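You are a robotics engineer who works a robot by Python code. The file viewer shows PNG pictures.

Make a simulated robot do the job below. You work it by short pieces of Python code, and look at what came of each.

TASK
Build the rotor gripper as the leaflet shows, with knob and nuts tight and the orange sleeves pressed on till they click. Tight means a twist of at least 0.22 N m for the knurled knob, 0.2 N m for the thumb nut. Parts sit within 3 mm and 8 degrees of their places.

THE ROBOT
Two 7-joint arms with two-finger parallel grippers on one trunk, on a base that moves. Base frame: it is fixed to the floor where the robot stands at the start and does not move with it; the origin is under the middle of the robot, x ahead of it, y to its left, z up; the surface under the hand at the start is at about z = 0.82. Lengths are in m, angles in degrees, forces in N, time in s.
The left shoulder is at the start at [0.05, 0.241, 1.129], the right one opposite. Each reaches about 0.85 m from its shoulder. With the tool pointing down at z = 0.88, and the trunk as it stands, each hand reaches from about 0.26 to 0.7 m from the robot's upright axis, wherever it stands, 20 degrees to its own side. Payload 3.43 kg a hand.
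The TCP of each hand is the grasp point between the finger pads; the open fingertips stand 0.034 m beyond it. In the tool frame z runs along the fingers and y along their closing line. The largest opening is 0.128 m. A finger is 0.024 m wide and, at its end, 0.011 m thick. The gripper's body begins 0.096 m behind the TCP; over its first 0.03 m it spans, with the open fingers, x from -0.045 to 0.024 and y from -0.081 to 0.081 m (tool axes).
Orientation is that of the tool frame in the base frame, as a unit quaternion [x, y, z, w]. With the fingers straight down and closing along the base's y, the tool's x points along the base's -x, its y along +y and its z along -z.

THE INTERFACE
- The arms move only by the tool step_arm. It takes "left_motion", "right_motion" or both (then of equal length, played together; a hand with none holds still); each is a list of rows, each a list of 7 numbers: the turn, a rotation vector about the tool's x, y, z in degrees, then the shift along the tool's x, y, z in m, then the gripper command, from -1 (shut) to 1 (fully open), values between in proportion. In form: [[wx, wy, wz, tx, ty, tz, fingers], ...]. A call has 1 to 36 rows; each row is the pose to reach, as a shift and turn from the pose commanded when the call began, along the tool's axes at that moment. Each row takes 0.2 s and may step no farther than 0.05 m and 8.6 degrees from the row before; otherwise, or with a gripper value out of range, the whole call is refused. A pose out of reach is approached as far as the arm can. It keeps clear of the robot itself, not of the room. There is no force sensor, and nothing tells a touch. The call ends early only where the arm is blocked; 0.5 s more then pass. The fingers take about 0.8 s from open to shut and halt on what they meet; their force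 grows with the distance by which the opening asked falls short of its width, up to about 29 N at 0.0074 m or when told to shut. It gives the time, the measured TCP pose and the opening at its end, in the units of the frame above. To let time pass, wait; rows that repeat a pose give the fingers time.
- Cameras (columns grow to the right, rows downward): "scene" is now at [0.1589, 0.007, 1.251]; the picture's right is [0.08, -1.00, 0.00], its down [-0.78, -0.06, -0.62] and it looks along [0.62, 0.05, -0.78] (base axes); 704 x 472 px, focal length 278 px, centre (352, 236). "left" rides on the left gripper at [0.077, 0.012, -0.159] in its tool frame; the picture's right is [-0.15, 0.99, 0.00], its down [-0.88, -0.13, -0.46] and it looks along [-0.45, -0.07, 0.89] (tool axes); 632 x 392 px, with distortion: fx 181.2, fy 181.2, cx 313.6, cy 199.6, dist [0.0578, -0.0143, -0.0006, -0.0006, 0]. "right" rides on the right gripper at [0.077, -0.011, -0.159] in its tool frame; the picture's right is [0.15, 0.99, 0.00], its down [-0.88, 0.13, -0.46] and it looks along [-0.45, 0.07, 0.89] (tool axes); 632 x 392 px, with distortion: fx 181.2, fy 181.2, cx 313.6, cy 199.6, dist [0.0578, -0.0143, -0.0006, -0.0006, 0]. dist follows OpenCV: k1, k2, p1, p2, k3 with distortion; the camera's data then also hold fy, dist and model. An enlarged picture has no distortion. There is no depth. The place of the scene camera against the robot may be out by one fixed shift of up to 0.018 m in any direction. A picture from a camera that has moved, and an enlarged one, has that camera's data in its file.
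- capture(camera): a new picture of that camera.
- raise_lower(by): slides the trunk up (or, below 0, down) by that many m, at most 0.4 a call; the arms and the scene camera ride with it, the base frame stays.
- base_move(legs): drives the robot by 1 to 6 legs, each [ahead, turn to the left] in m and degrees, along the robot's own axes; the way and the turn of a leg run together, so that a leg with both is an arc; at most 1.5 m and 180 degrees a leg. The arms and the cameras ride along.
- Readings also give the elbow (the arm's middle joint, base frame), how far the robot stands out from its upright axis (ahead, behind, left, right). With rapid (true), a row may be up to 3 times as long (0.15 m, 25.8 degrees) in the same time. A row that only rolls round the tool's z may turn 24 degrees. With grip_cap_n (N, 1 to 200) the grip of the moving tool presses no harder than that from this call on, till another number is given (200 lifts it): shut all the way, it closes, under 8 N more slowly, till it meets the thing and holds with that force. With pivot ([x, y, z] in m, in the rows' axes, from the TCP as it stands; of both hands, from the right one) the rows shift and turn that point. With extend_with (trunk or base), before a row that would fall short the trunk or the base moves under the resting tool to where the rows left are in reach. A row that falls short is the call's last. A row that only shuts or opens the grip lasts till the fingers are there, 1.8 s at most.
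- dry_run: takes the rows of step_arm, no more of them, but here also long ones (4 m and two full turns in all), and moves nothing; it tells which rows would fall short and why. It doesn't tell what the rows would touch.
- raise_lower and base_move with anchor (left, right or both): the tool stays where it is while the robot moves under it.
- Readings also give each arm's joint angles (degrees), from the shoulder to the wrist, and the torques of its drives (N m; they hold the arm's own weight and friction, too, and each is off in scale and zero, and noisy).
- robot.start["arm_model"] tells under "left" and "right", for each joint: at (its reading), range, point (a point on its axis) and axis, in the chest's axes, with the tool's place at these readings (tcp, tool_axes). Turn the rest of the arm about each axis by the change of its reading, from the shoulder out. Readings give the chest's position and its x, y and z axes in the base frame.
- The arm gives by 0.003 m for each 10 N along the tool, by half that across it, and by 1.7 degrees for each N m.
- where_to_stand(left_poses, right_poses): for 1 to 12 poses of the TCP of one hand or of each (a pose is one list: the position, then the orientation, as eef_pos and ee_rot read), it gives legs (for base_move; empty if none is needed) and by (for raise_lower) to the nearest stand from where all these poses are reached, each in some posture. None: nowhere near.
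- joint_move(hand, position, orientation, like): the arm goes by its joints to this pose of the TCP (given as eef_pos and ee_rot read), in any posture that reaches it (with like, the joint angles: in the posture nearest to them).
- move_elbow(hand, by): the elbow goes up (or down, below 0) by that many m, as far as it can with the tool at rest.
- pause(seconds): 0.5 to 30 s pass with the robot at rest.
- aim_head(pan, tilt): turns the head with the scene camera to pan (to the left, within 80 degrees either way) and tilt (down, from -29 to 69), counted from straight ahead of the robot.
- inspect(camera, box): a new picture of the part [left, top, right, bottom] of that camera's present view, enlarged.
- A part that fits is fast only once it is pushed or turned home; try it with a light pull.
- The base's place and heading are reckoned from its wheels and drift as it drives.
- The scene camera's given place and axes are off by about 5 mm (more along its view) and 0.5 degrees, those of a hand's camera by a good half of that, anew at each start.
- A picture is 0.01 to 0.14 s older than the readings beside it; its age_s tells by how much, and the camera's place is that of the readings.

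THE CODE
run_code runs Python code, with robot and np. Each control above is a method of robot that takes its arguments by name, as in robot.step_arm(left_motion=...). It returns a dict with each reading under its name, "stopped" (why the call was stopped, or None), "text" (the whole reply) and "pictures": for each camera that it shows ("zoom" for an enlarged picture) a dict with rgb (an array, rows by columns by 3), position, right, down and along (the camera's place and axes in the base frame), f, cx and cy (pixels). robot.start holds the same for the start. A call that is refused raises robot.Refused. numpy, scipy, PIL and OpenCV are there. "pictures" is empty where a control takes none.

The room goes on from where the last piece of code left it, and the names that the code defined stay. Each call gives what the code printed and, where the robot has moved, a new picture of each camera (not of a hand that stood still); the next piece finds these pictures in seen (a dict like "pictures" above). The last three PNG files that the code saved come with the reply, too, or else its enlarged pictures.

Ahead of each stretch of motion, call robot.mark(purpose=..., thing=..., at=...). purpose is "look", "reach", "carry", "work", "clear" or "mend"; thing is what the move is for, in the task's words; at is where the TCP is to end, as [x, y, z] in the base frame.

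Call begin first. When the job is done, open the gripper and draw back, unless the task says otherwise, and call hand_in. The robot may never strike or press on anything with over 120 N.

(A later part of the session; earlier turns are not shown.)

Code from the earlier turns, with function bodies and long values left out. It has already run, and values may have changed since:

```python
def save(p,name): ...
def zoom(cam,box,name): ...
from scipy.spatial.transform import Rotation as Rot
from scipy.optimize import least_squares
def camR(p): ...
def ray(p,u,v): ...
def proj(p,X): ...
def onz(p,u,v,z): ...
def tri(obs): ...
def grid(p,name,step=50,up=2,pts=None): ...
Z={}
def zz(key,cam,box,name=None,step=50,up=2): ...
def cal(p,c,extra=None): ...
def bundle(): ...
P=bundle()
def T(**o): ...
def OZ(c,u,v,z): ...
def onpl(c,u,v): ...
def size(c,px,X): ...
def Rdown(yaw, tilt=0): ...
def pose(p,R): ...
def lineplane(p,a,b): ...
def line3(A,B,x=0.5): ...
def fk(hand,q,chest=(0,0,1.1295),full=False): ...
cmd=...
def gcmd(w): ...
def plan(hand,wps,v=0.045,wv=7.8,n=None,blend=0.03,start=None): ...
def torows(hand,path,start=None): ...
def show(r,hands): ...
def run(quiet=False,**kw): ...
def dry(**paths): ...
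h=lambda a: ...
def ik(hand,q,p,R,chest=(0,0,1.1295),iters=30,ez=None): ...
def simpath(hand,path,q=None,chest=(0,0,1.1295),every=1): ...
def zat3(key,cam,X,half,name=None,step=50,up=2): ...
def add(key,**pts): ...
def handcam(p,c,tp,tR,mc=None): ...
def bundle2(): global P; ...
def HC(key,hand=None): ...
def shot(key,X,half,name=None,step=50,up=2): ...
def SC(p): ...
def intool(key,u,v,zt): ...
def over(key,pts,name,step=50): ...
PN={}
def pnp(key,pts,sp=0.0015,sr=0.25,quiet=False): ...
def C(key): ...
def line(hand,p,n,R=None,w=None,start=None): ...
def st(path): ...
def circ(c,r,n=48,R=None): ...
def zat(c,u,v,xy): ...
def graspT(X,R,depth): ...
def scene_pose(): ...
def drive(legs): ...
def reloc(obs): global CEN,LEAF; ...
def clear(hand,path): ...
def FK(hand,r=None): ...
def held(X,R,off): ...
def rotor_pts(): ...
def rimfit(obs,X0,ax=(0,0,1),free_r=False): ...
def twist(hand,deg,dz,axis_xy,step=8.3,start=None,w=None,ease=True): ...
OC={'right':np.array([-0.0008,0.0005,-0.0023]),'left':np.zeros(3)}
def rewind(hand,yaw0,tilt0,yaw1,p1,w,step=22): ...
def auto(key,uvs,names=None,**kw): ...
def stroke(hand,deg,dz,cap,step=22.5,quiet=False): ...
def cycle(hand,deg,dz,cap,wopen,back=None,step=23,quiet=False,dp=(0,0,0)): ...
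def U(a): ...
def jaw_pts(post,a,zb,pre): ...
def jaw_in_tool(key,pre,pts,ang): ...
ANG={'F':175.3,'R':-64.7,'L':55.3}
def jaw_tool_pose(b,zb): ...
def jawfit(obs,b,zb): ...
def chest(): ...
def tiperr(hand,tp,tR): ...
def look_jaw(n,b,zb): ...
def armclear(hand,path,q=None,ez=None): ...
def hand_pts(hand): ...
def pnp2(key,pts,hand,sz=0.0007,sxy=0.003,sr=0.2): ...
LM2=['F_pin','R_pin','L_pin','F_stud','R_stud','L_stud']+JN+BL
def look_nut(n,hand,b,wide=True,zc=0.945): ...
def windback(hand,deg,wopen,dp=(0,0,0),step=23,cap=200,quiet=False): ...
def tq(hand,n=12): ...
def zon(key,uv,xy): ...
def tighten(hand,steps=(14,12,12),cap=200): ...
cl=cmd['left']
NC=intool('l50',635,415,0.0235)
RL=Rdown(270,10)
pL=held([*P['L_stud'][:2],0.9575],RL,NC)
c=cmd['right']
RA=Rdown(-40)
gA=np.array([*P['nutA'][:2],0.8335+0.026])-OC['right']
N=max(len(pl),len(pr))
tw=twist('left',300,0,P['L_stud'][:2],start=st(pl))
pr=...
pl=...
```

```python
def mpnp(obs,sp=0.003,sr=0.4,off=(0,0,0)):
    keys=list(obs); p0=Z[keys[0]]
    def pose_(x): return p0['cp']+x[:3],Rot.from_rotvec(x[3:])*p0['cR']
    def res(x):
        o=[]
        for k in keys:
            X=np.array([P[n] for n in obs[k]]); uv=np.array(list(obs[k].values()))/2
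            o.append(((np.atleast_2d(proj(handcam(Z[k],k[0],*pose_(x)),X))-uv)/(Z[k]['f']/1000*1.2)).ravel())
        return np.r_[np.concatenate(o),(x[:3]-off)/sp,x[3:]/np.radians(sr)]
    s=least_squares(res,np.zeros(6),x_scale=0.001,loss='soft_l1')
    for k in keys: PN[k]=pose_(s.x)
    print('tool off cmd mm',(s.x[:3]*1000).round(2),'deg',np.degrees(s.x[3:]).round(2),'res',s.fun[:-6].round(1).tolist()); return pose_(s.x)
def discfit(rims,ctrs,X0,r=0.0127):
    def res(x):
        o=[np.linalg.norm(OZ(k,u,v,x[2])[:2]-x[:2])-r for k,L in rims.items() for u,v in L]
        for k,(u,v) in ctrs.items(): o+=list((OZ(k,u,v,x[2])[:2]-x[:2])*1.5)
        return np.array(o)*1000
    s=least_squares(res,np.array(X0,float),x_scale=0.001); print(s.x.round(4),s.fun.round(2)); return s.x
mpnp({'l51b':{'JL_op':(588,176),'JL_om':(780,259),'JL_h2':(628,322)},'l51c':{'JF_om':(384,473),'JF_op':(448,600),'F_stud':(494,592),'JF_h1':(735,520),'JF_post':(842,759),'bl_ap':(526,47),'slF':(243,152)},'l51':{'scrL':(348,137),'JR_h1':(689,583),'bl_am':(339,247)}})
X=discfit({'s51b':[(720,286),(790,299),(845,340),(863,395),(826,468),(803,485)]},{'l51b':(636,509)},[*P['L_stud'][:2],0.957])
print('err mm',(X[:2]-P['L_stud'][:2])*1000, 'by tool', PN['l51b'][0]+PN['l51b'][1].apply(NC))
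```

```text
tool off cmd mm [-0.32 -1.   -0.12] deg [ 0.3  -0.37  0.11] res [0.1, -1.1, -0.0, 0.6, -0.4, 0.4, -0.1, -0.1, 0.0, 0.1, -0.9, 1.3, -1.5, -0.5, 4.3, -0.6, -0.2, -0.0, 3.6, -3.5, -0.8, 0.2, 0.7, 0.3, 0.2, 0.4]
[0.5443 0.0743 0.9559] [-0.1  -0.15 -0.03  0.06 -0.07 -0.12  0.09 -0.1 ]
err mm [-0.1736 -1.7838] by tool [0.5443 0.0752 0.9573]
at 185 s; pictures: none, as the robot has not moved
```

```python
a=OZ('r51',639,379,0.836); print(a)
gA=np.array([a[0],a[1],0.862])
pl=line('left',cmd['left']['p']+[0.0002,0.0015,-0.0045],4)
pr=plan('right',[(gA,None,None)],n=4)
robot.mark(purpose='reach',thing='thumb nut',at=gA.round(4).tolist())
r=run(left=pl,right=pr)
shot('r52',P['nutA'],60); over('r52',['nutA','slA','slB']+LM2,'a.png')
shot('l52b',[*P['L_stud'][:2],0.935],53); over('l52b',LM2,'b.png')
shot('s52b',[*P['L_stud'][:2],0.945],35); over('s52b',LM2,'c.png')
shot('l52c',P['JF_h1']+[0.0,0.03,0.01],53,'/tmp/d.png'); over('l52c',LM2,'/tmp/d.png')
over('r52',['nutA','slA','slB']+LM2,'a.png');over('l52b',LM2,'b.png');over('s52b',LM2,'c.png')
```

```text
[ 0.5456 -0.148   0.836 ]
t 186.3 stopped None
left cmd [0.5446 0.0835 0.9758] read [0.5438 0.0844 0.9759] dR [-0.09  0.18 -0.08] open 0.0247 
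   q [108.8, 27.0, -117.6, 96.1, -69.4, 61.5, 150.4] tq [15.66, 0.14, 5.02, -1.58, -0.07, -0.15, -0.05] elbow [0.3971, 0.3647, 1.3043] chest [0.0725, 0.001, 1.2217]
right cmd [ 0.5456 -0.148   0.862 ] read [ 0.5453 -0.1475  0.859 ] dR [ 0.11 -0.04  0.24] open 0.0392 
   q [92.5, 29.5, -116.8, 92.5, 91.2, -64.4, 102.4] tq [15.42, 0.12, 5.56, -0.39, -0.05, 0.11, 0.15] elbow [0.4018, -0.3755, 1.2242] chest [0.0725, 0.001, 1.2217]
at 186 s; pictures: scene, right, left, a.png, b.png, c.png
```

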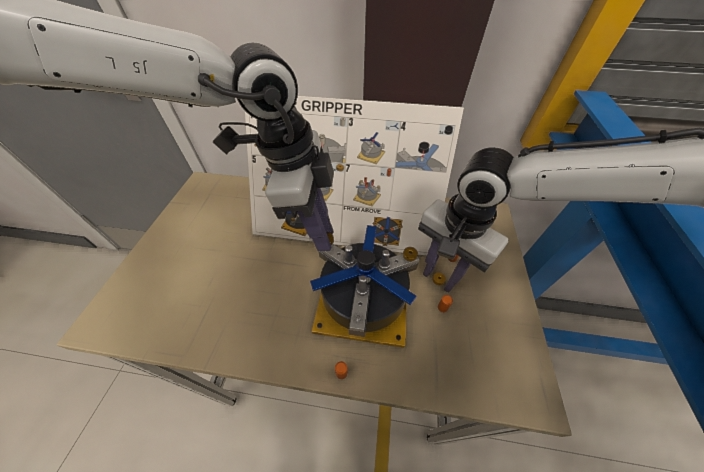

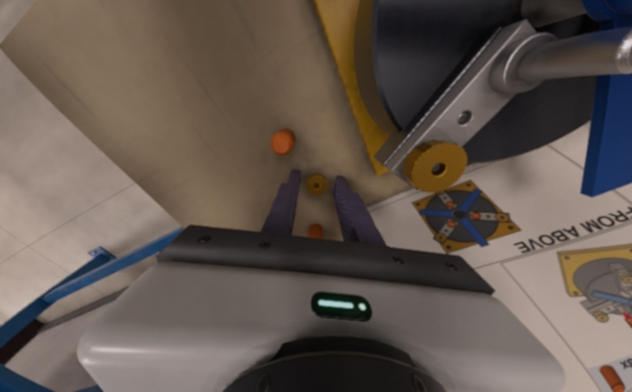

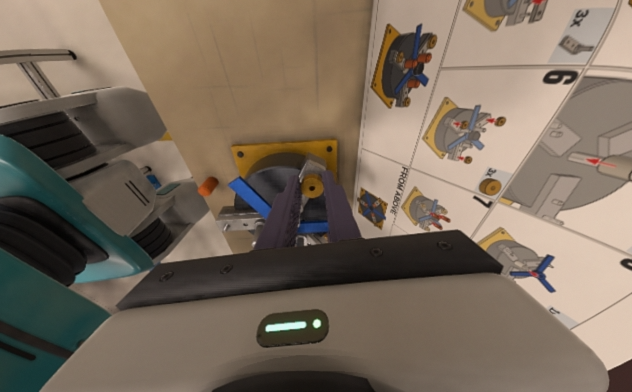

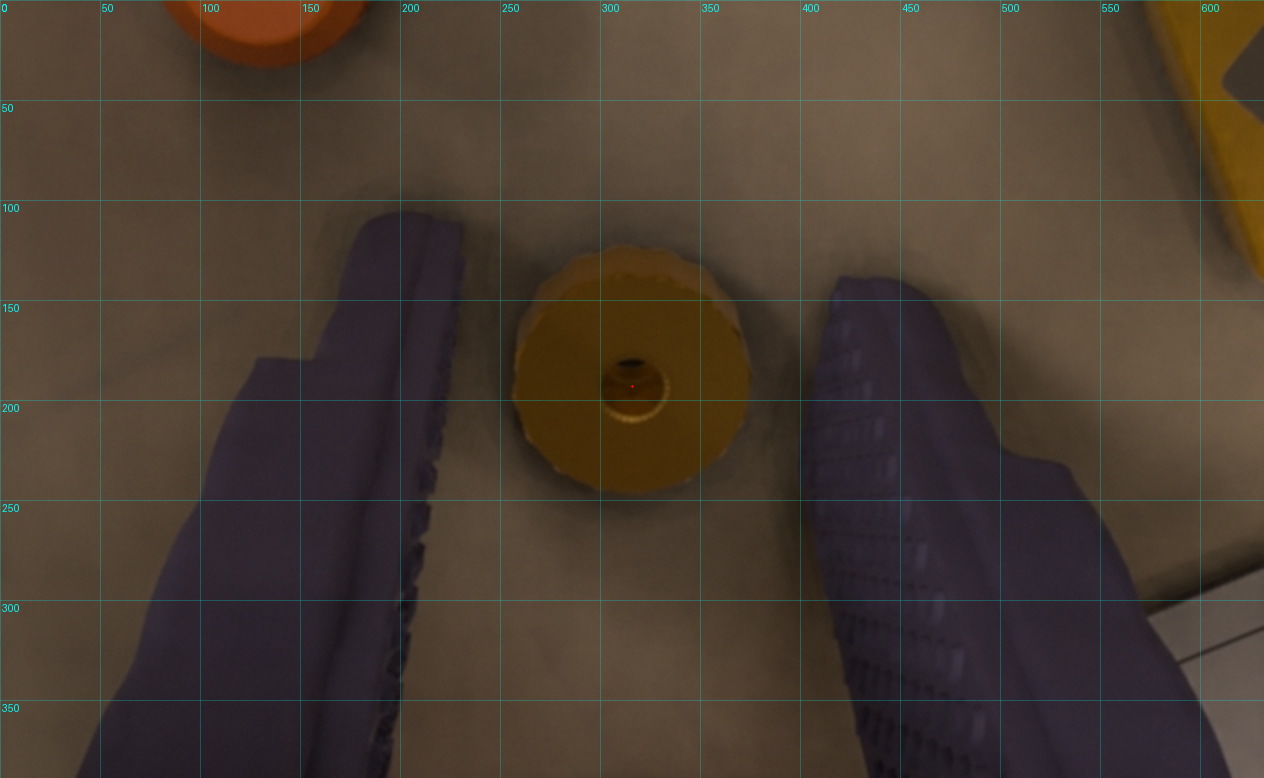

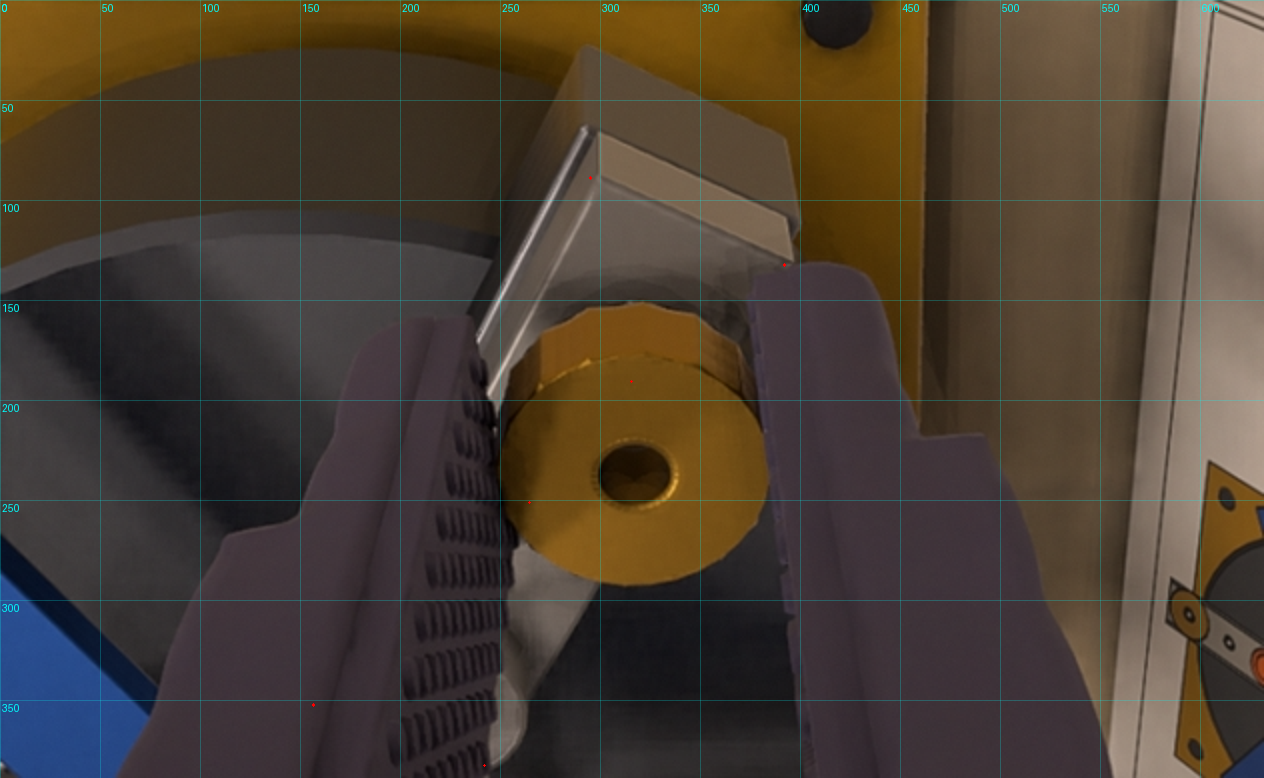

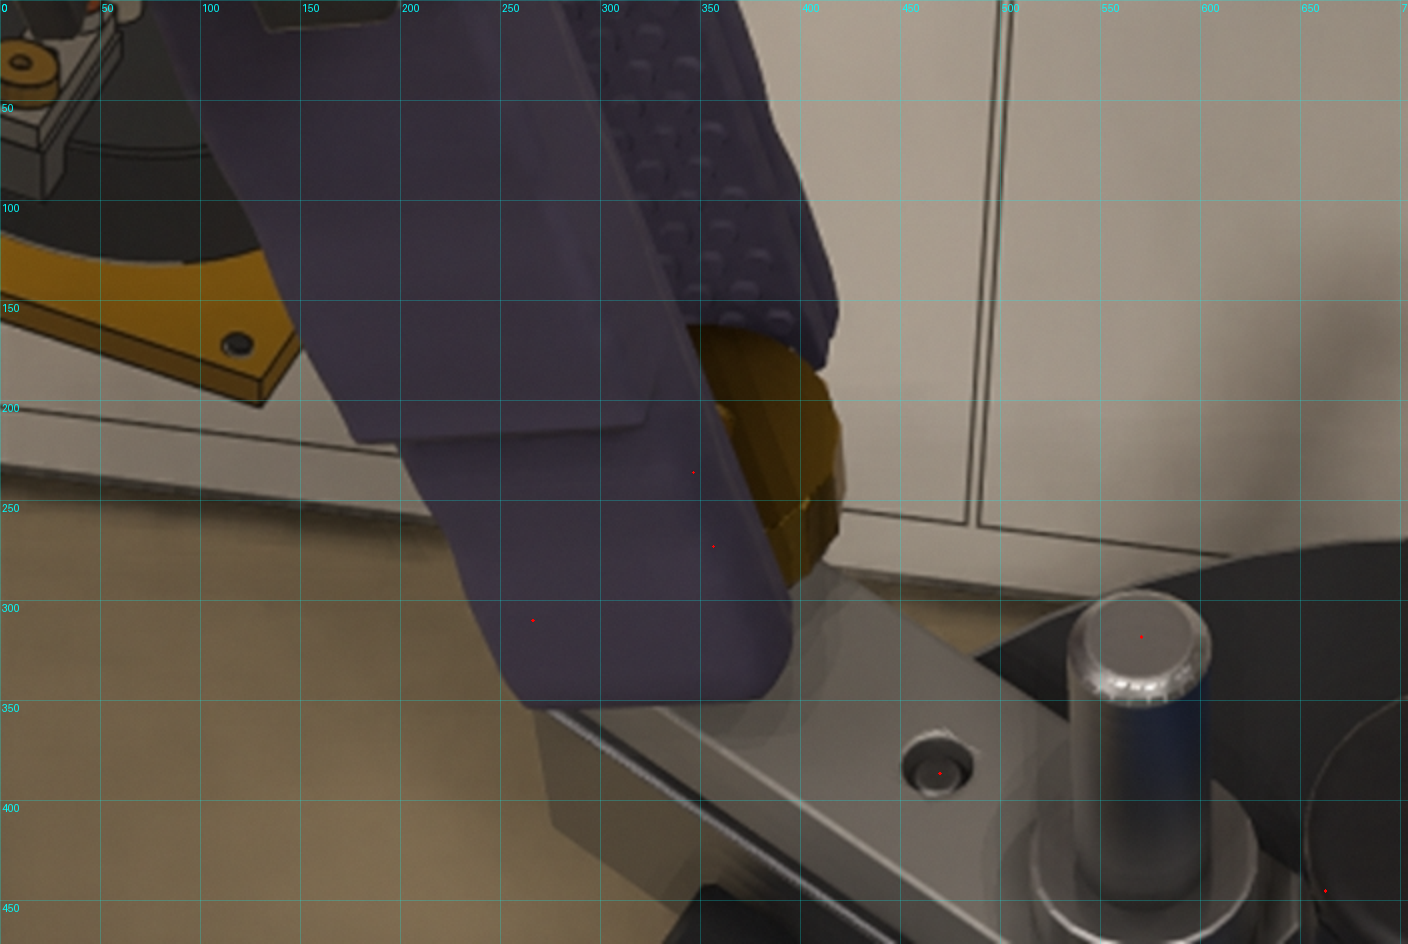

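```python
print(intool('r52',633,389,0.026), size('r52',237,[0.5456,-0.148,0.836]))
p0=PN['l51b']; 
def mp1(key,pts,Rfix,z0):
    p=Z[key]; X=np.array([P[n] for n in pts]); uv=np.array(list(pts.values()))/2
    def res(x): return np.r_[(np.atleast_2d(proj(handcam(p,key[0],p['cp']+x,Rfix),X))-uv).ravel(),(x[2]-z0)/0.0007]
    s=least_squares(res,np.zeros(3),x_scale=0.001); PN[key]=(p['cp']+s.x,Rfix); print((s.x*1000).round(2),s.fun.round(1))
mp1('l52b',{'JL_op':(599,174),'JL_om':(793,259)},p0[1],0.0)
X=discfit({'s52b':[(700,324),(768,336),(823,378),(841,432),(804,506),(780,523)]},{'l52b':(636,474)},[*P['L_stud'][:2],0.952])
print('err mm',(X[:2]-P['L_stud'][:2])*1000, 'by tool', PN['l52b'][0]+PN['l52b'][1].apply(NC))
```

```text
[-0.0014 -0.0003  0.026 ] 0.025559286856428567
[-1.25 -0.66  0.04] [ 0.1 -0.5 -0.1  0.6  0.1]
[0.5435 0.0762 0.9516] [-0.17 -0.17 -0.13  0.01 -0.06 -0.15  0.17 -0.2 ]
err mm [-1.0134  0.1348] by tool [0.5436 0.077  0.953 ]
at 186 s; pictures: none, as the robot has not moved
```

View /tmp/d.png

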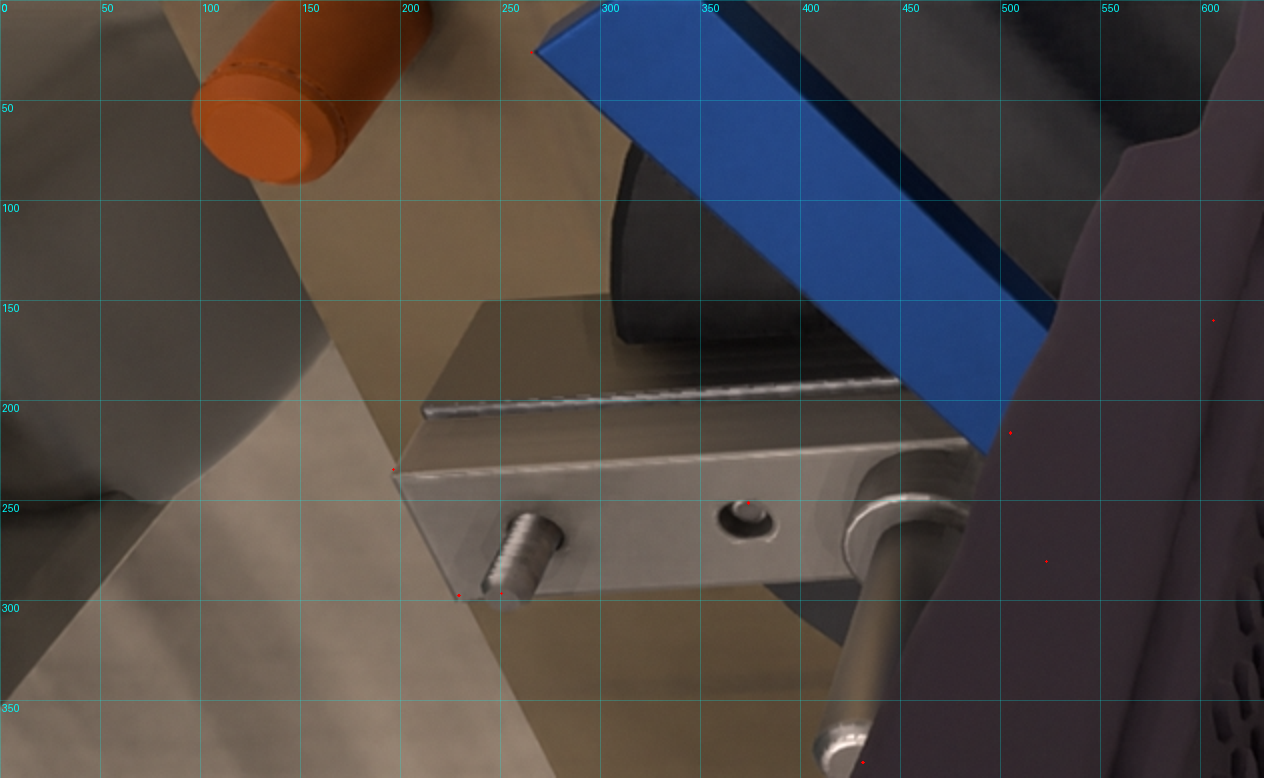

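```python
cl=cmd['left']; c=cmd['right']
pl=line('left',cl['p']+[0.0009,-0.0002,-0.001],1); pl+=line('left',cl['p']+[0.0009,-0.0002,-0.0075],4,start=st(pl))
pr=[(c['p']+[0.0005,-0.0005,0],c['R'],0.0)]*5
robot.mark(purpose='carry',thing='thumb nut',at=pl[-1][0].round(4).tolist())
r=run(left=pl,right=pr,grip_cap_n=200)
shot('r53',P['nutA'],53); over('r53',['nutA','slA','slB']+LM2,'a.png')
shot('l53b',[*P['L_stud'][:2],0.935],53); over('l53b',LM2,'b.png')
shot('s53b',[*P['L_stud'][:2],0.945],35); over('s53b',LM2,'c.png')
```

```text
t 187.4 stopped None
left cmd [0.5455 0.0833 0.9683] read [0.5447 0.0845 0.9686] dR [-0.07  0.18  0.09] open 0.0247 
   q [108.0, 26.9, -117.9, 95.8, -69.8, 60.9, 150.1] tq [15.12, 1.38, 4.55, -1.64, -0.28, 0.1, -0.09] elbow [0.3933, 0.3639, 1.3016] chest [0.0726, 0.0008, 1.2217]
right cmd [ 0.5461 -0.1485  0.862 ] read [ 0.5453 -0.1477  0.8578] dR [ 0.11 -0.04  0.24] open 0.0247 
   q [92.5, 29.5, -116.8, 92.3, 91.3, -64.5, 102.2] tq [15.6, -1.03, 5.75, -0.7, 0.08, -0.03, 0.09] elbow [0.4025, -0.3787, 1.2249] chest [0.0726, 0.0008, 1.2217]
at 187 s; pictures: scene, right, left, a.png, b.png, c.png
```

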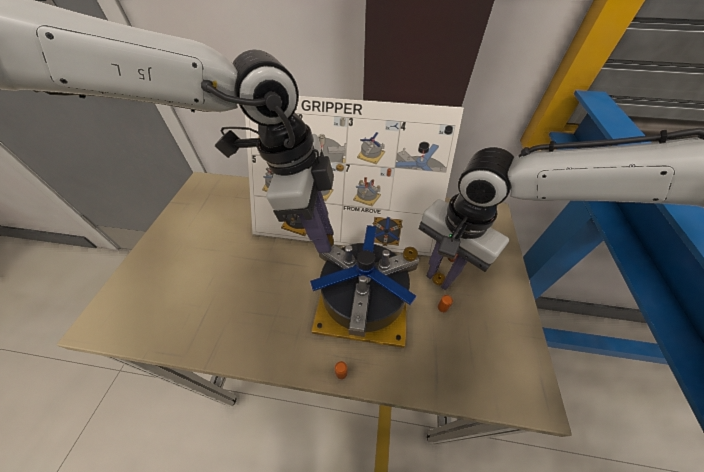

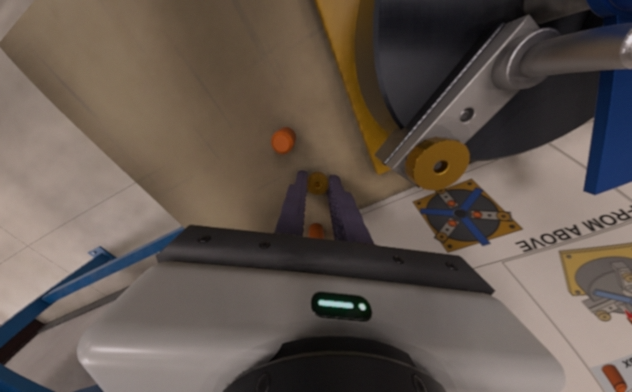

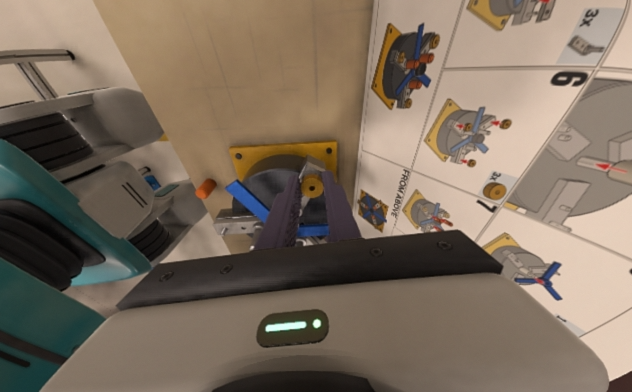

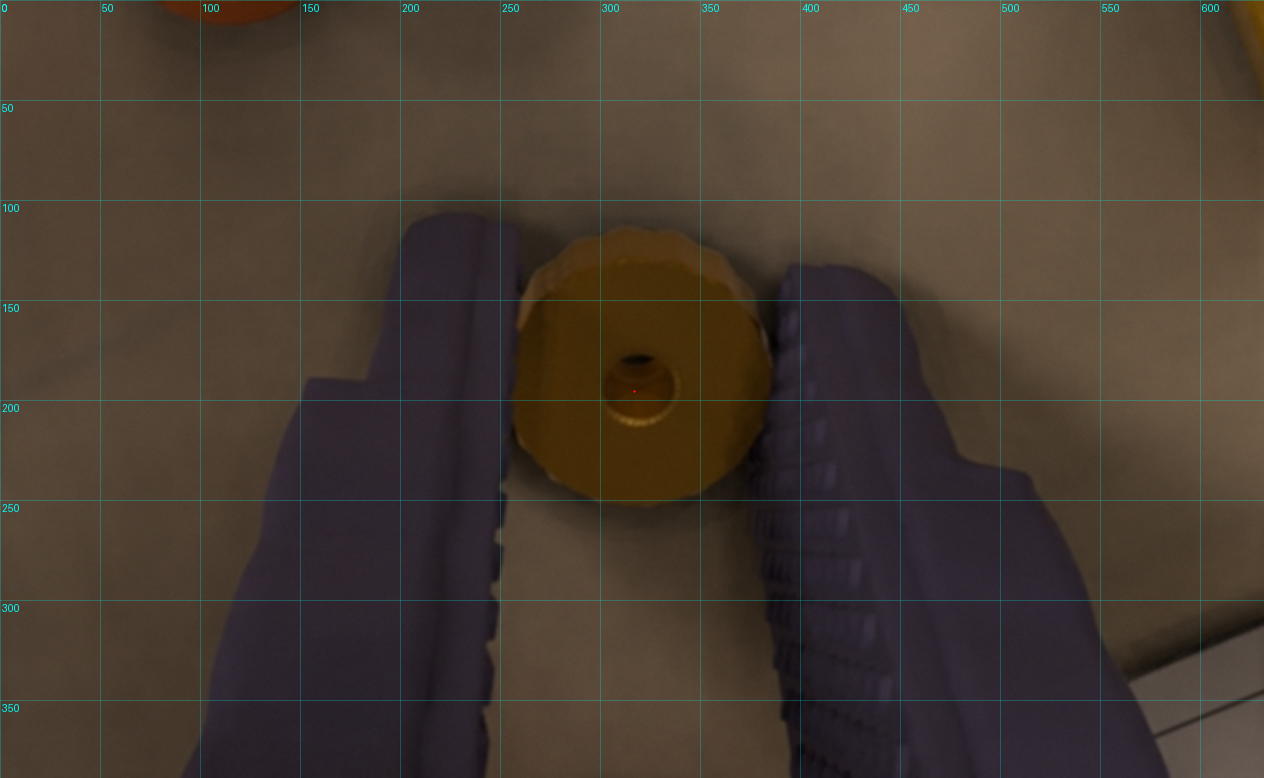

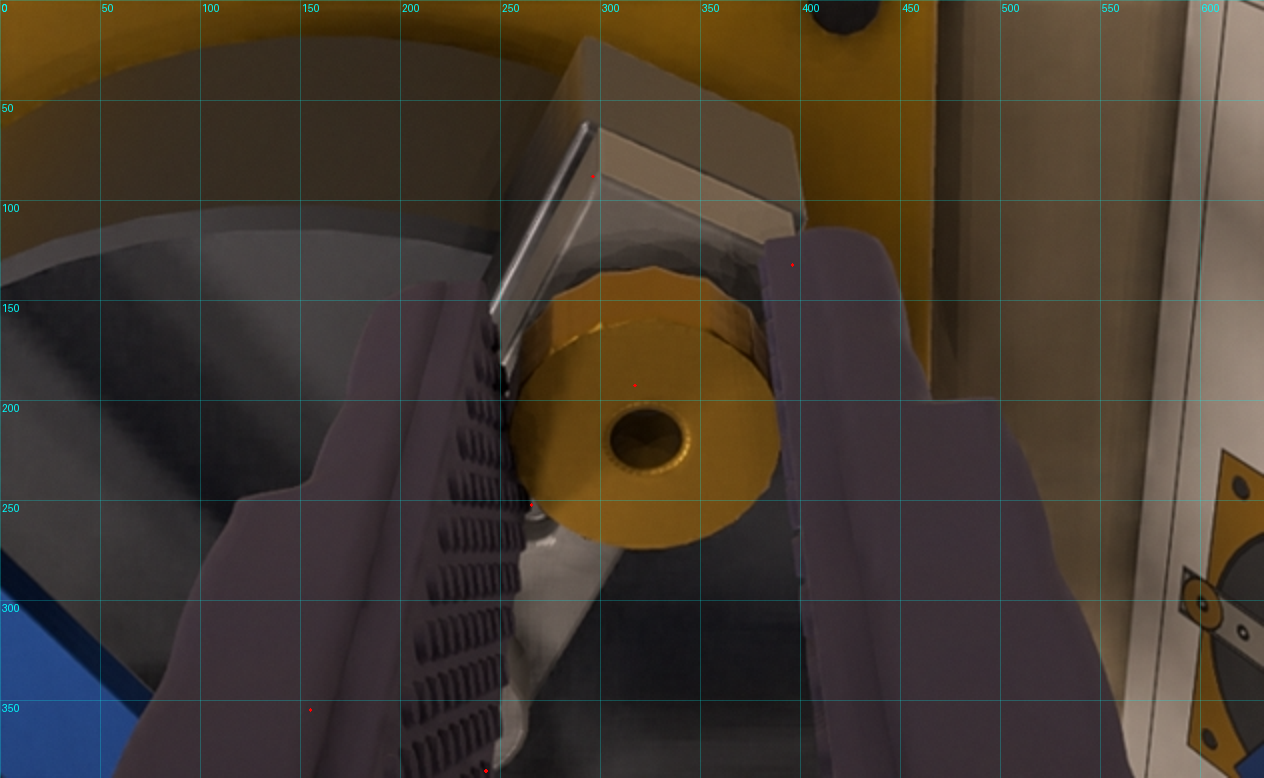

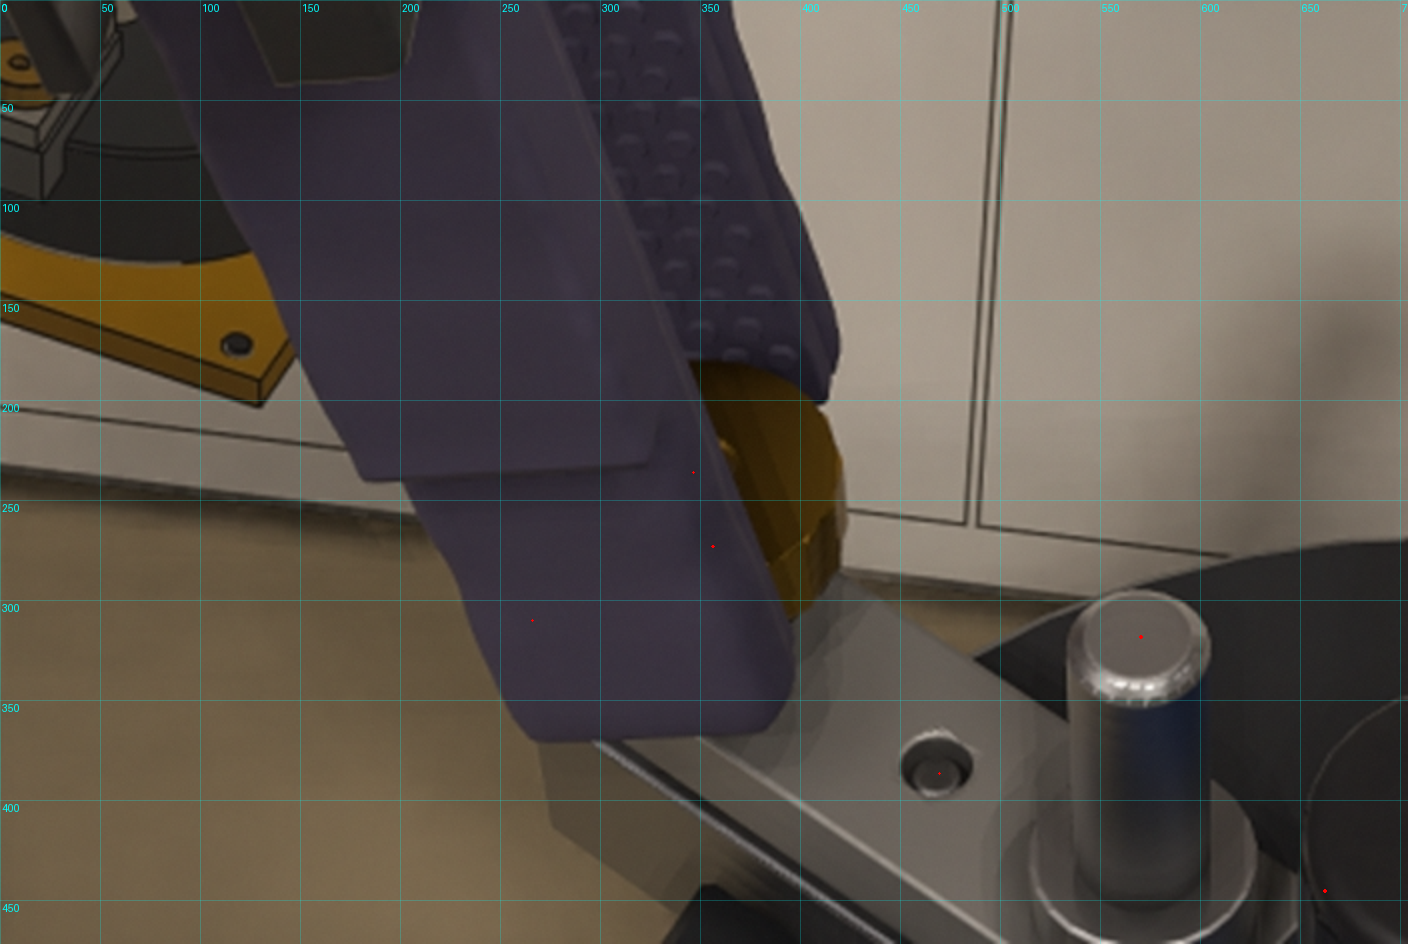

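```python
mp1('l53b',{'JL_op':(601,173),'JL_h1':(534,522)},p0[1],0.0)
X=discfit({'s53b':[(700,358),(770,371),(823,412),(842,466),(805,540),(782,557)]},{'l53b':(647,438)},[*P['L_stud'][:2],0.945])
print('err mm',(X[:2]-P['L_stud'][:2])*1000, 'by tool', PN['l53b'][0]+PN['l53b'][1].apply(NC))
NA=intool('r53',640,389,0.0255); print(NA, intool('l53b',647,438,0.0235))
```

```text
[-1.15 -0.51 -0.72] [ 0.2  1.5 -0.2 -1.9 -1. ]
[0.5448 0.0768 0.9447] [ 0.12  0.1   0.11  0.26  0.03 -0.06 -0.22  0.24]
err mm [0.3019 0.773 ] by tool [0.5446 0.077  0.9447]
[0.0002 0.0002 0.0255] [-0.0019  0.0002  0.0235]
at 187 s; pictures: none, as the robot has not moved
```

```python
cl=cmd['left']; c=cmd['right']
pl=line('left',cl['p']+[0,-0.0003,-0.0052],5)
pr=plan('right',[(c['p']+[0,-0.004,0.075],None,None)],n=5)
robot.mark(purpose='work',thing='thumb nut',at=pl[-1][0].round(4).tolist())
r=run(left=pl,right=pr)
shot('l54b',[*P['L_stud'][:2],0.935],53); over('l54b',LM2,'b.png')
shot('s54b',[*P['L_stud'][:2],0.945],35); over('s54b',LM2,'c.png')
```

```text
t 188.8 stopped None
left cmd [0.5455 0.083  0.9631] read [0.5448 0.0838 0.9649] dR [-0.07  0.18  0.09] open 0.0247 
   q [107.5, 26.7, -118.1, 95.6, -70.2, 60.5, 150.2] tq [12.63, -0.35, 3.22, -1.64, -0.23, -0.04, -0.08] elbow [0.3953, 0.3646, 1.298] chest [0.0712, 0.0009, 1.2229]
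right cmd [ 0.5461 -0.1525  0.937 ] read [ 0.5458 -0.1511  0.9355] dR [-0.04 -0.11  0.24] open 0.0247 
   q [100.9, 32.4, -114.0, 96.8, 97.3, -71.1, 101.5] tq [15.7, -0.17, 5.64, -0.93, -0.03, 0.07, 0.14] elbow [0.3891, -0.3913, 1.2652] chest [0.0712, 0.0009, 1.2229]
at 189 s; pictures: scene, right, left, b.png, c.png
```

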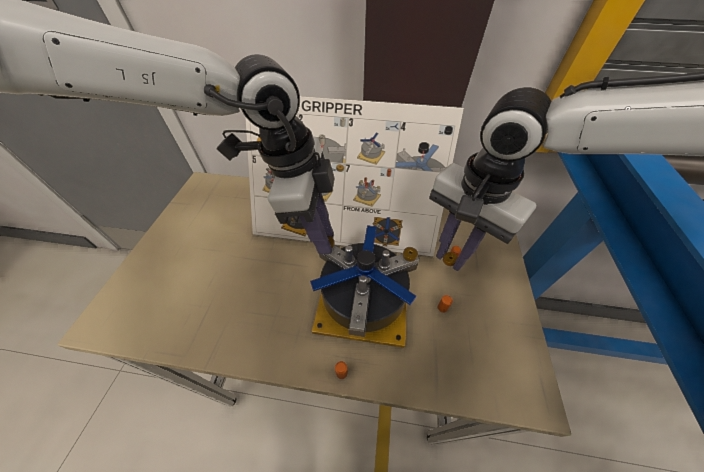

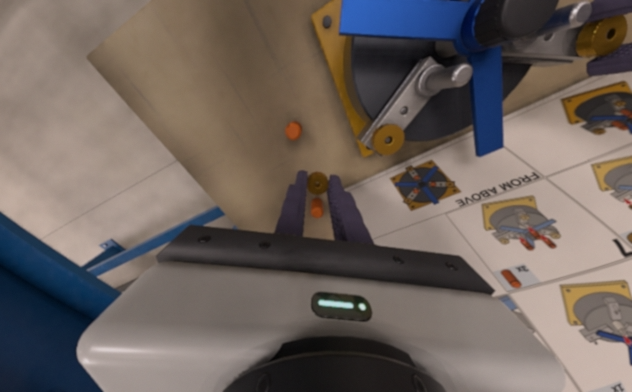

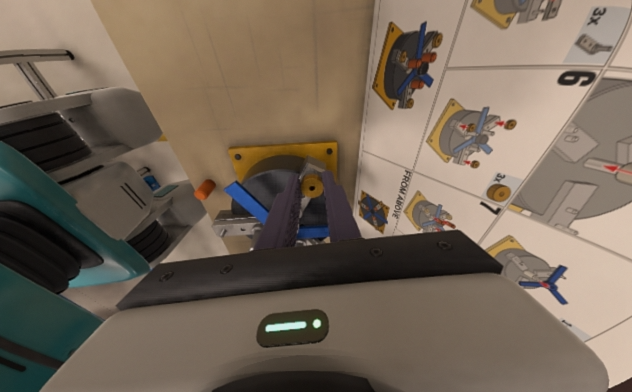

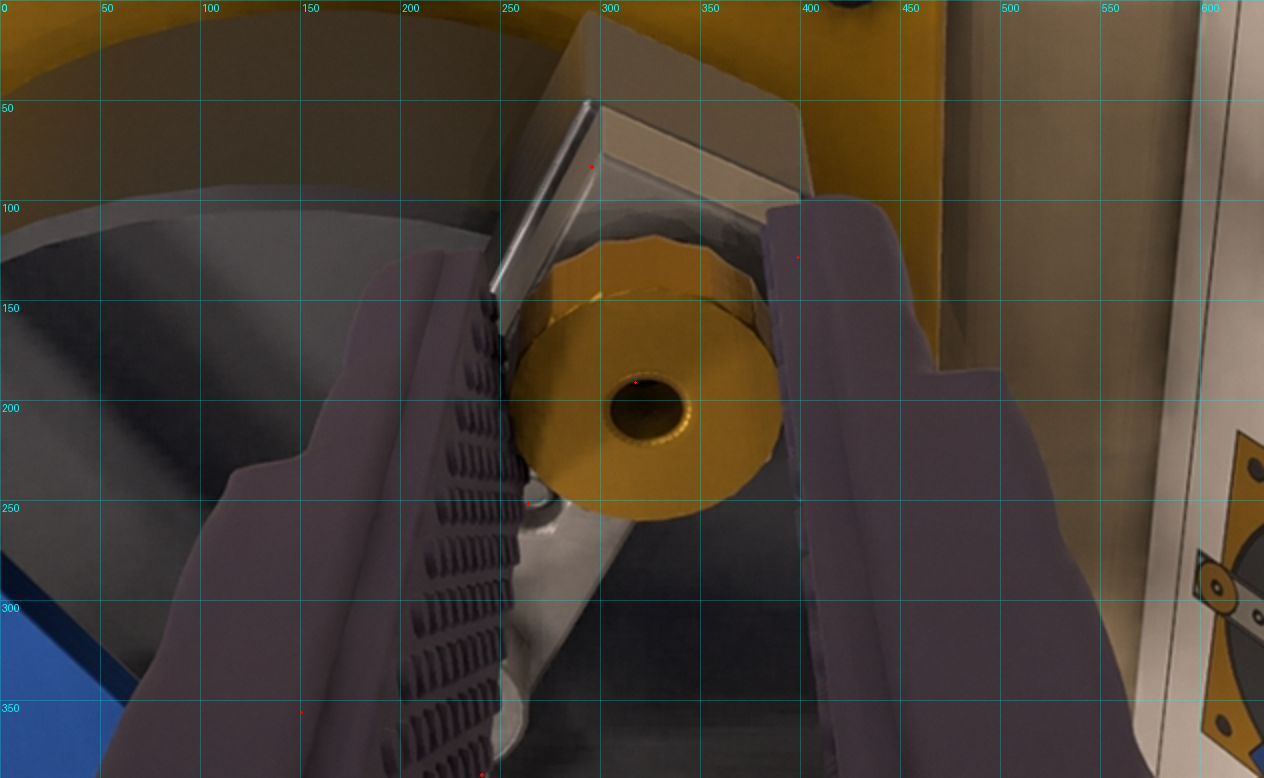

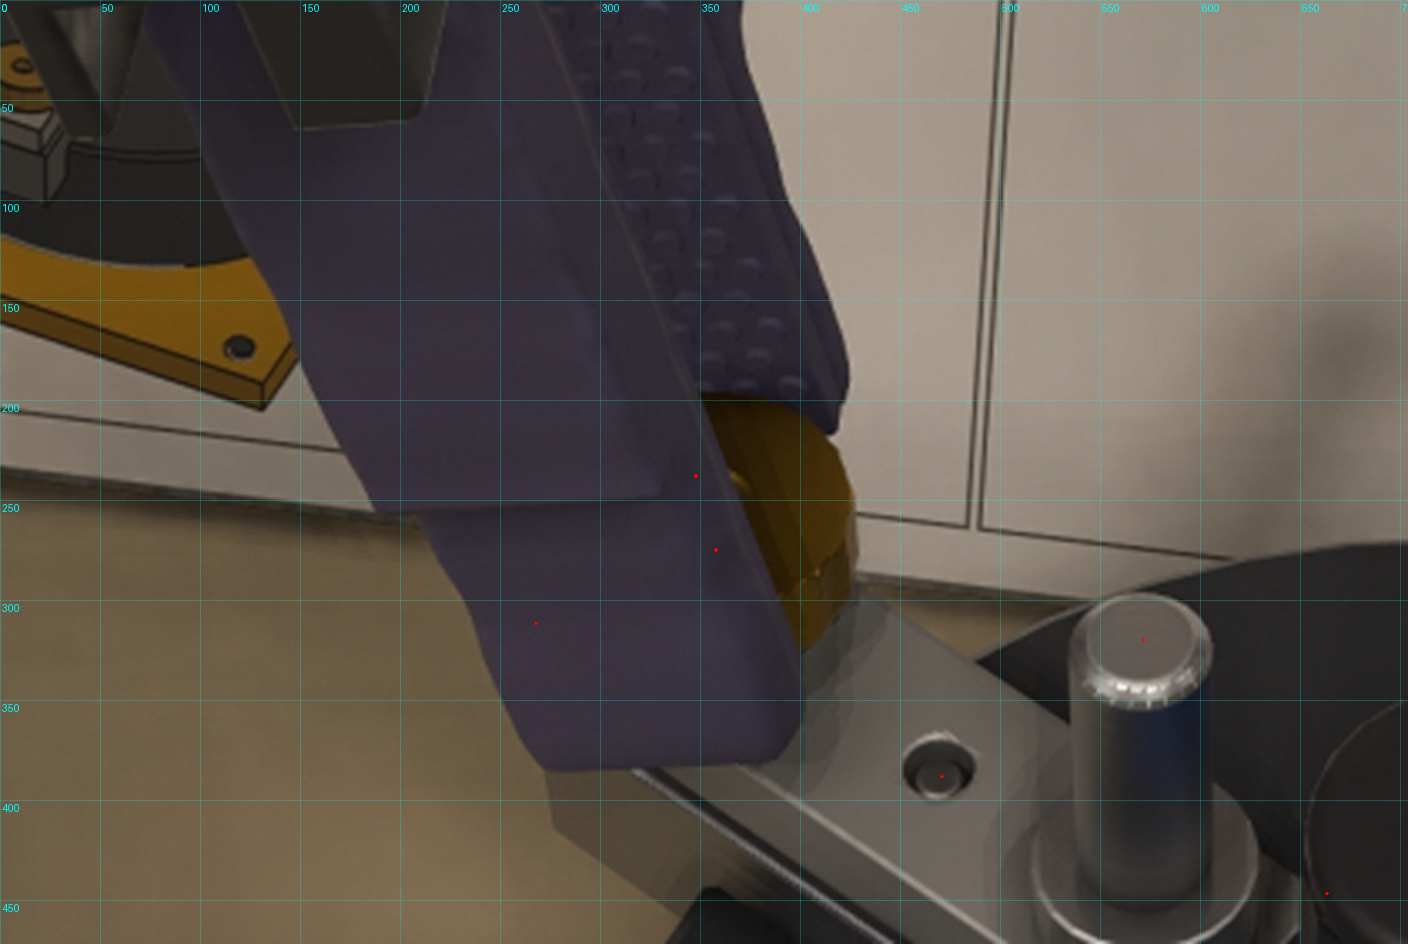

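```python
cl=cmd['left']; c=cmd['right']
ax=(cl['p']+cl['R'].apply([-0.0023,0.0001,0.0245]))[:2]; print(ax)
pl=twist('left',281,0.0003,ax,step=8.3); print(len(pl))
W=np.array([0.44,-0.135,0.995]); n=len(pl)
v=np.minimum(1,np.minimum(np.arange(1,n+1)/2.5,np.arange(n,0,-1)/3.0)); fs=np.cumsum(v)/v.sum()
pr=[]
for f in fs:
    g=min(1,f*2.5); g=g*g*(3-2*g)
    pr.append((np.r_[c['p'][:2]+(W[:2]-c['p'][:2])*f,c['p'][2]+(W[2]-c['p'][2])*g],Rdown(-40+255*f),0.0))
print(armclear('right',pr),clear('right',pr),armclear('left',pl),clear('left',pl))
dry(left=pl,right=pr)
r=run(left=pl,right=pr)
shot('l55b',[*P['L_stud'][:2],0.935],53); over('l55b',LM2,'b.png')
shot('s55b',[*P['L_stud'][:2],0.945],35); over('s55b',LM2,'c.png')
```

```text
[0.5456 0.0765]
36
(np.float64(0.123), array([ 102.,   40., -101.,  121.,   96.,  -82., -135.]), array([ 0.368, -0.424,  1.269])) (np.float64(0.061), np.float64(0.139)) (np.float64(0.394), array([ 100.,   26., -107.,  104.,  -94.,   72., -113.]), array([0.406, 0.362, 1.267])) (np.float64(0.074), np.float64(0.317))
every row is in reach
t 196.5 stopped None
left cmd [0.5392 0.0776 0.9628] read [0.5381 0.0779 0.964 ] dR [ 0.06 -0.14  0.05] open 0.0247 
   q [99.5, 26.6, -106.4, 104.0, -94.0, 72.1, -112.8] tq [13.98, 0.51, 3.6, -1.46, -0.6, 0.28, -0.01] elbow [0.4064, 0.3643, 1.2662] chest [0.0708, 0.0005, 1.2236]
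right cmd [ 0.44  -0.135  0.995] read [ 0.4394 -0.1347  0.9923] dR [-0.14  0.07  0.2 ] open 0.0247 
   q [100.5, 39.9, -100.6, 121.2, 94.8, -82.8, -134.6] tq [12.67, -0.35, 5.69, -0.68, 0.02, 0.04, 0.17] elbow [0.3675, -0.4241, 1.2629] chest [0.0708, 0.0005, 1.2236]
at 196 s; pictures: scene, right, left, b.png, c.png
```

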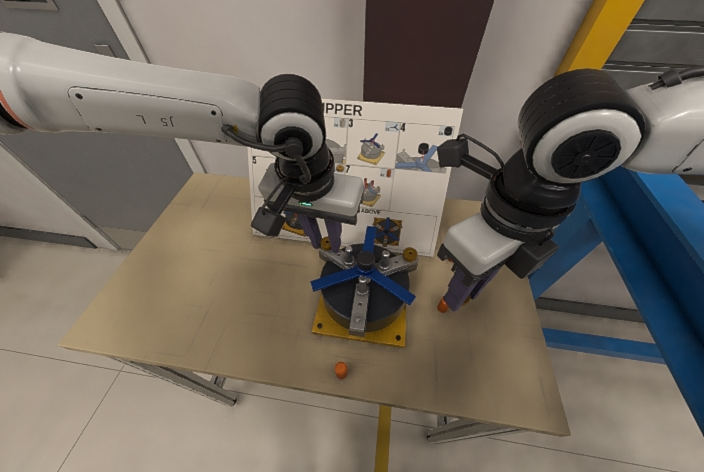

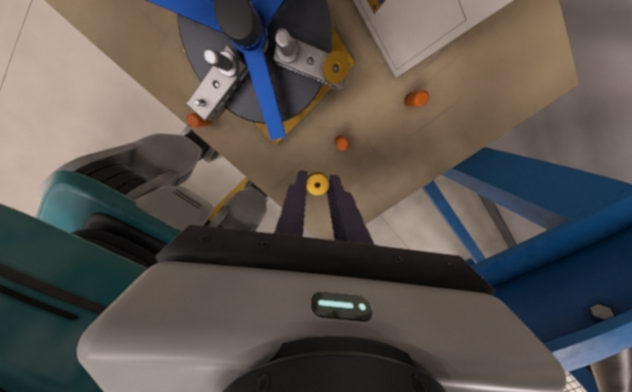

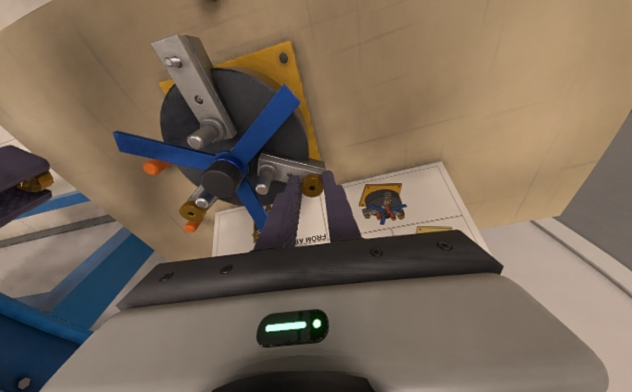

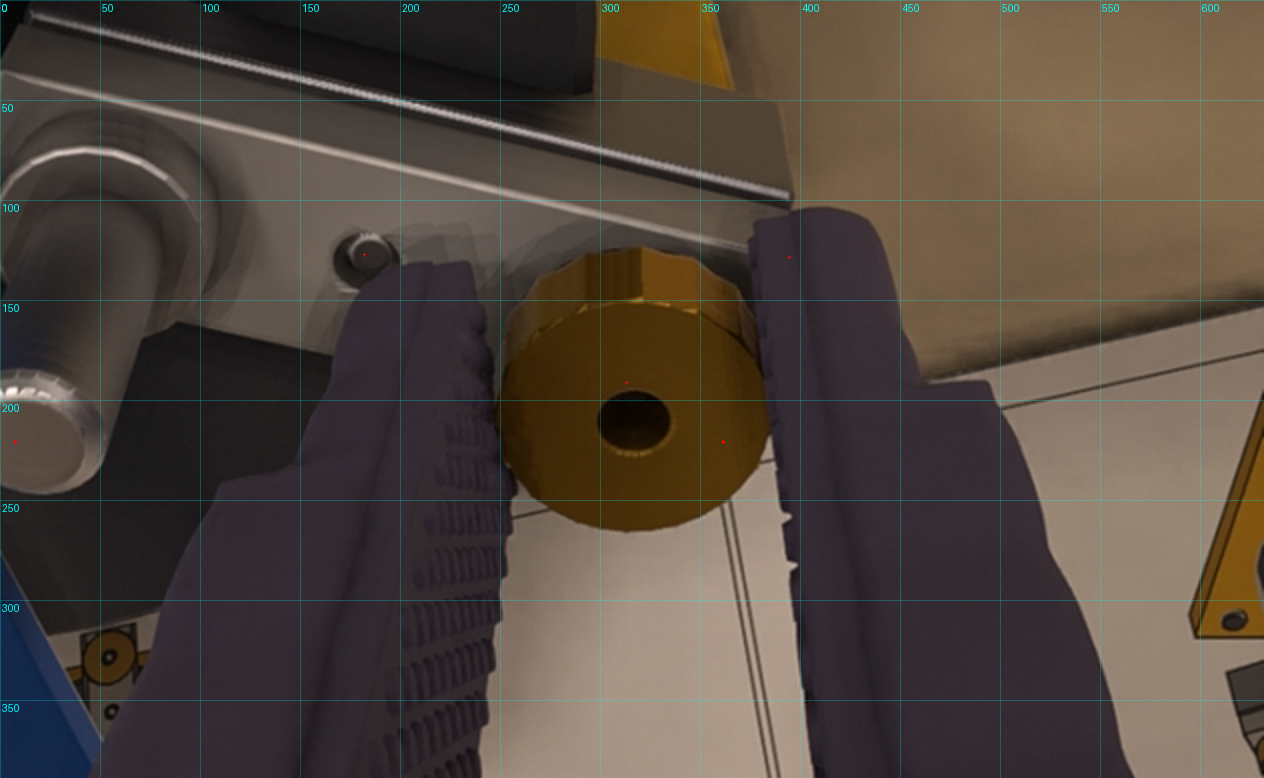

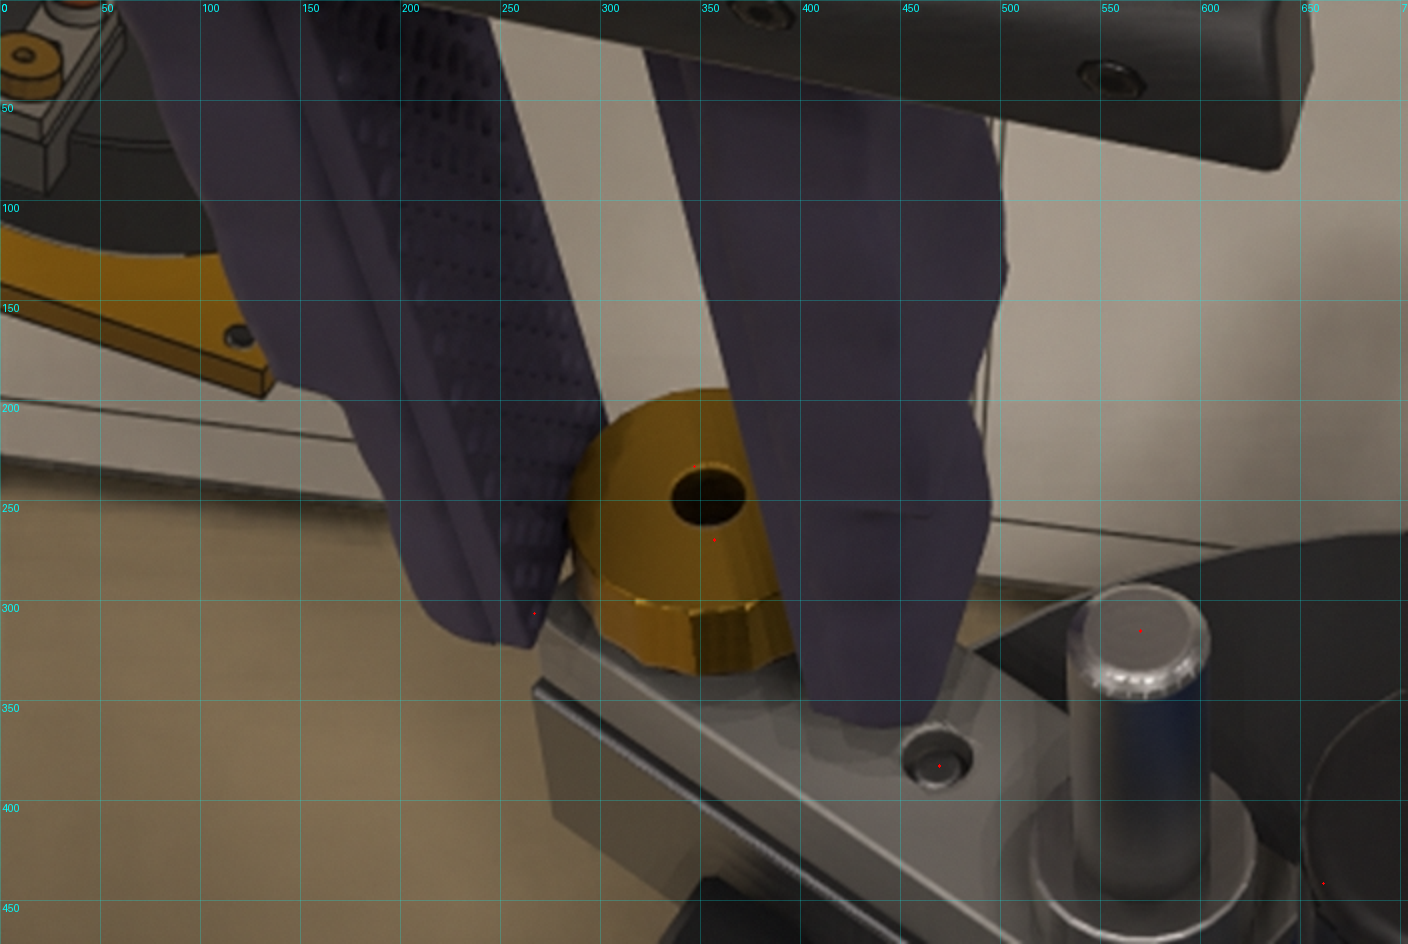

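```python
print(zon('s55b',(708,495),P['L_stud'][:2]))
pl=rewind('left',-11,10,277,[0.5452,0.0763,0.9625],0.036)
print(len(pl),armclear('left',pl),clear('left',pl))
r=run(left=pl,rapid=True)
shot('l56b',[*P['L_stud'][:2],0.935],53); over('l56b',LM2,'b.png')
shot('s56b',[*P['L_stud'][:2],0.935],35); over('s56b',LM2,'c.png')
print(r['text'])
```

```text
(np.float64(0.9407), np.float64(0.9))
16 (np.float64(0.42), array([ 104.,   20., -114.,   91.,  -76.,   71.,  163.]), array([0.413, 0.33 , 1.29 ])) (np.float64(0.079), np.float64(0.343))
t 200.4 stopped None
left cmd [0.5452 0.0763 0.9625] read [0.544  0.077  0.9612] dR [-0.   -0.   -0.22] open 0.0358 
   q [107.5, 19.0, -117.4, 91.8, -73.1, 68.8, 162.9] tq [15.61, 0.39, 4.72, -1.97, -0.13, 0.1, -0.1] elbow [0.4105, 0.3264, 1.2995] chest [0.0728, 0.0013, 1.2197]
t: 200.4
left_eef_pos: [0.544, 0.077, 0.9612]
left_ee_rot: [0.661, 0.75, 0.0, 0.0]
left_opening: 0.0358
left_joint angles: [107.5, 19.0, -117.4, 91.8, -73.1, 68.8, 162.9]
left_joint torques: [15.61, 0.39, 4.72, -1.97, -0.13, 0.1, -0.1]
left_elbow: [0.4105, 0.3264, 1.2995]
right_eef_pos: [0.4399, -0.1345, 0.9921]
right_ee_rot: [0.955, 0.298, 0.0, 0.002]
right_opening: 0.0247
right_joint angles: [101.7, 39.8, -101.2, 121.2, 95.7, -82.4, -134.7]
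right_joint torques: [12.78, -0.82, 5.7, -0.97, 0.06, -0.03, 0.12]
right_elbow: [0.3667, -0.4218, 1.2679]
left joints allow a turn about the tool's z of: [330.0, -10.0]
trunk travel left (down, up): [-0.392, 0.009]
robot x, y, heading: [0.0717, -0.0009, -0.2]
stands out: [0.539, 0.28, 0.394, 0.488]
chest position: [0.0728, 0.0013, 1.2197]
chest axes: [[1.0, -0.0009, -0.0001], [0.0009, 1.0, -0.0001], [0.0001, 0.0001, 1.0]]
head pan, tilt: [4.5, 51.3]
at 200 s; pictures: scene, left, b.png, c.png
```

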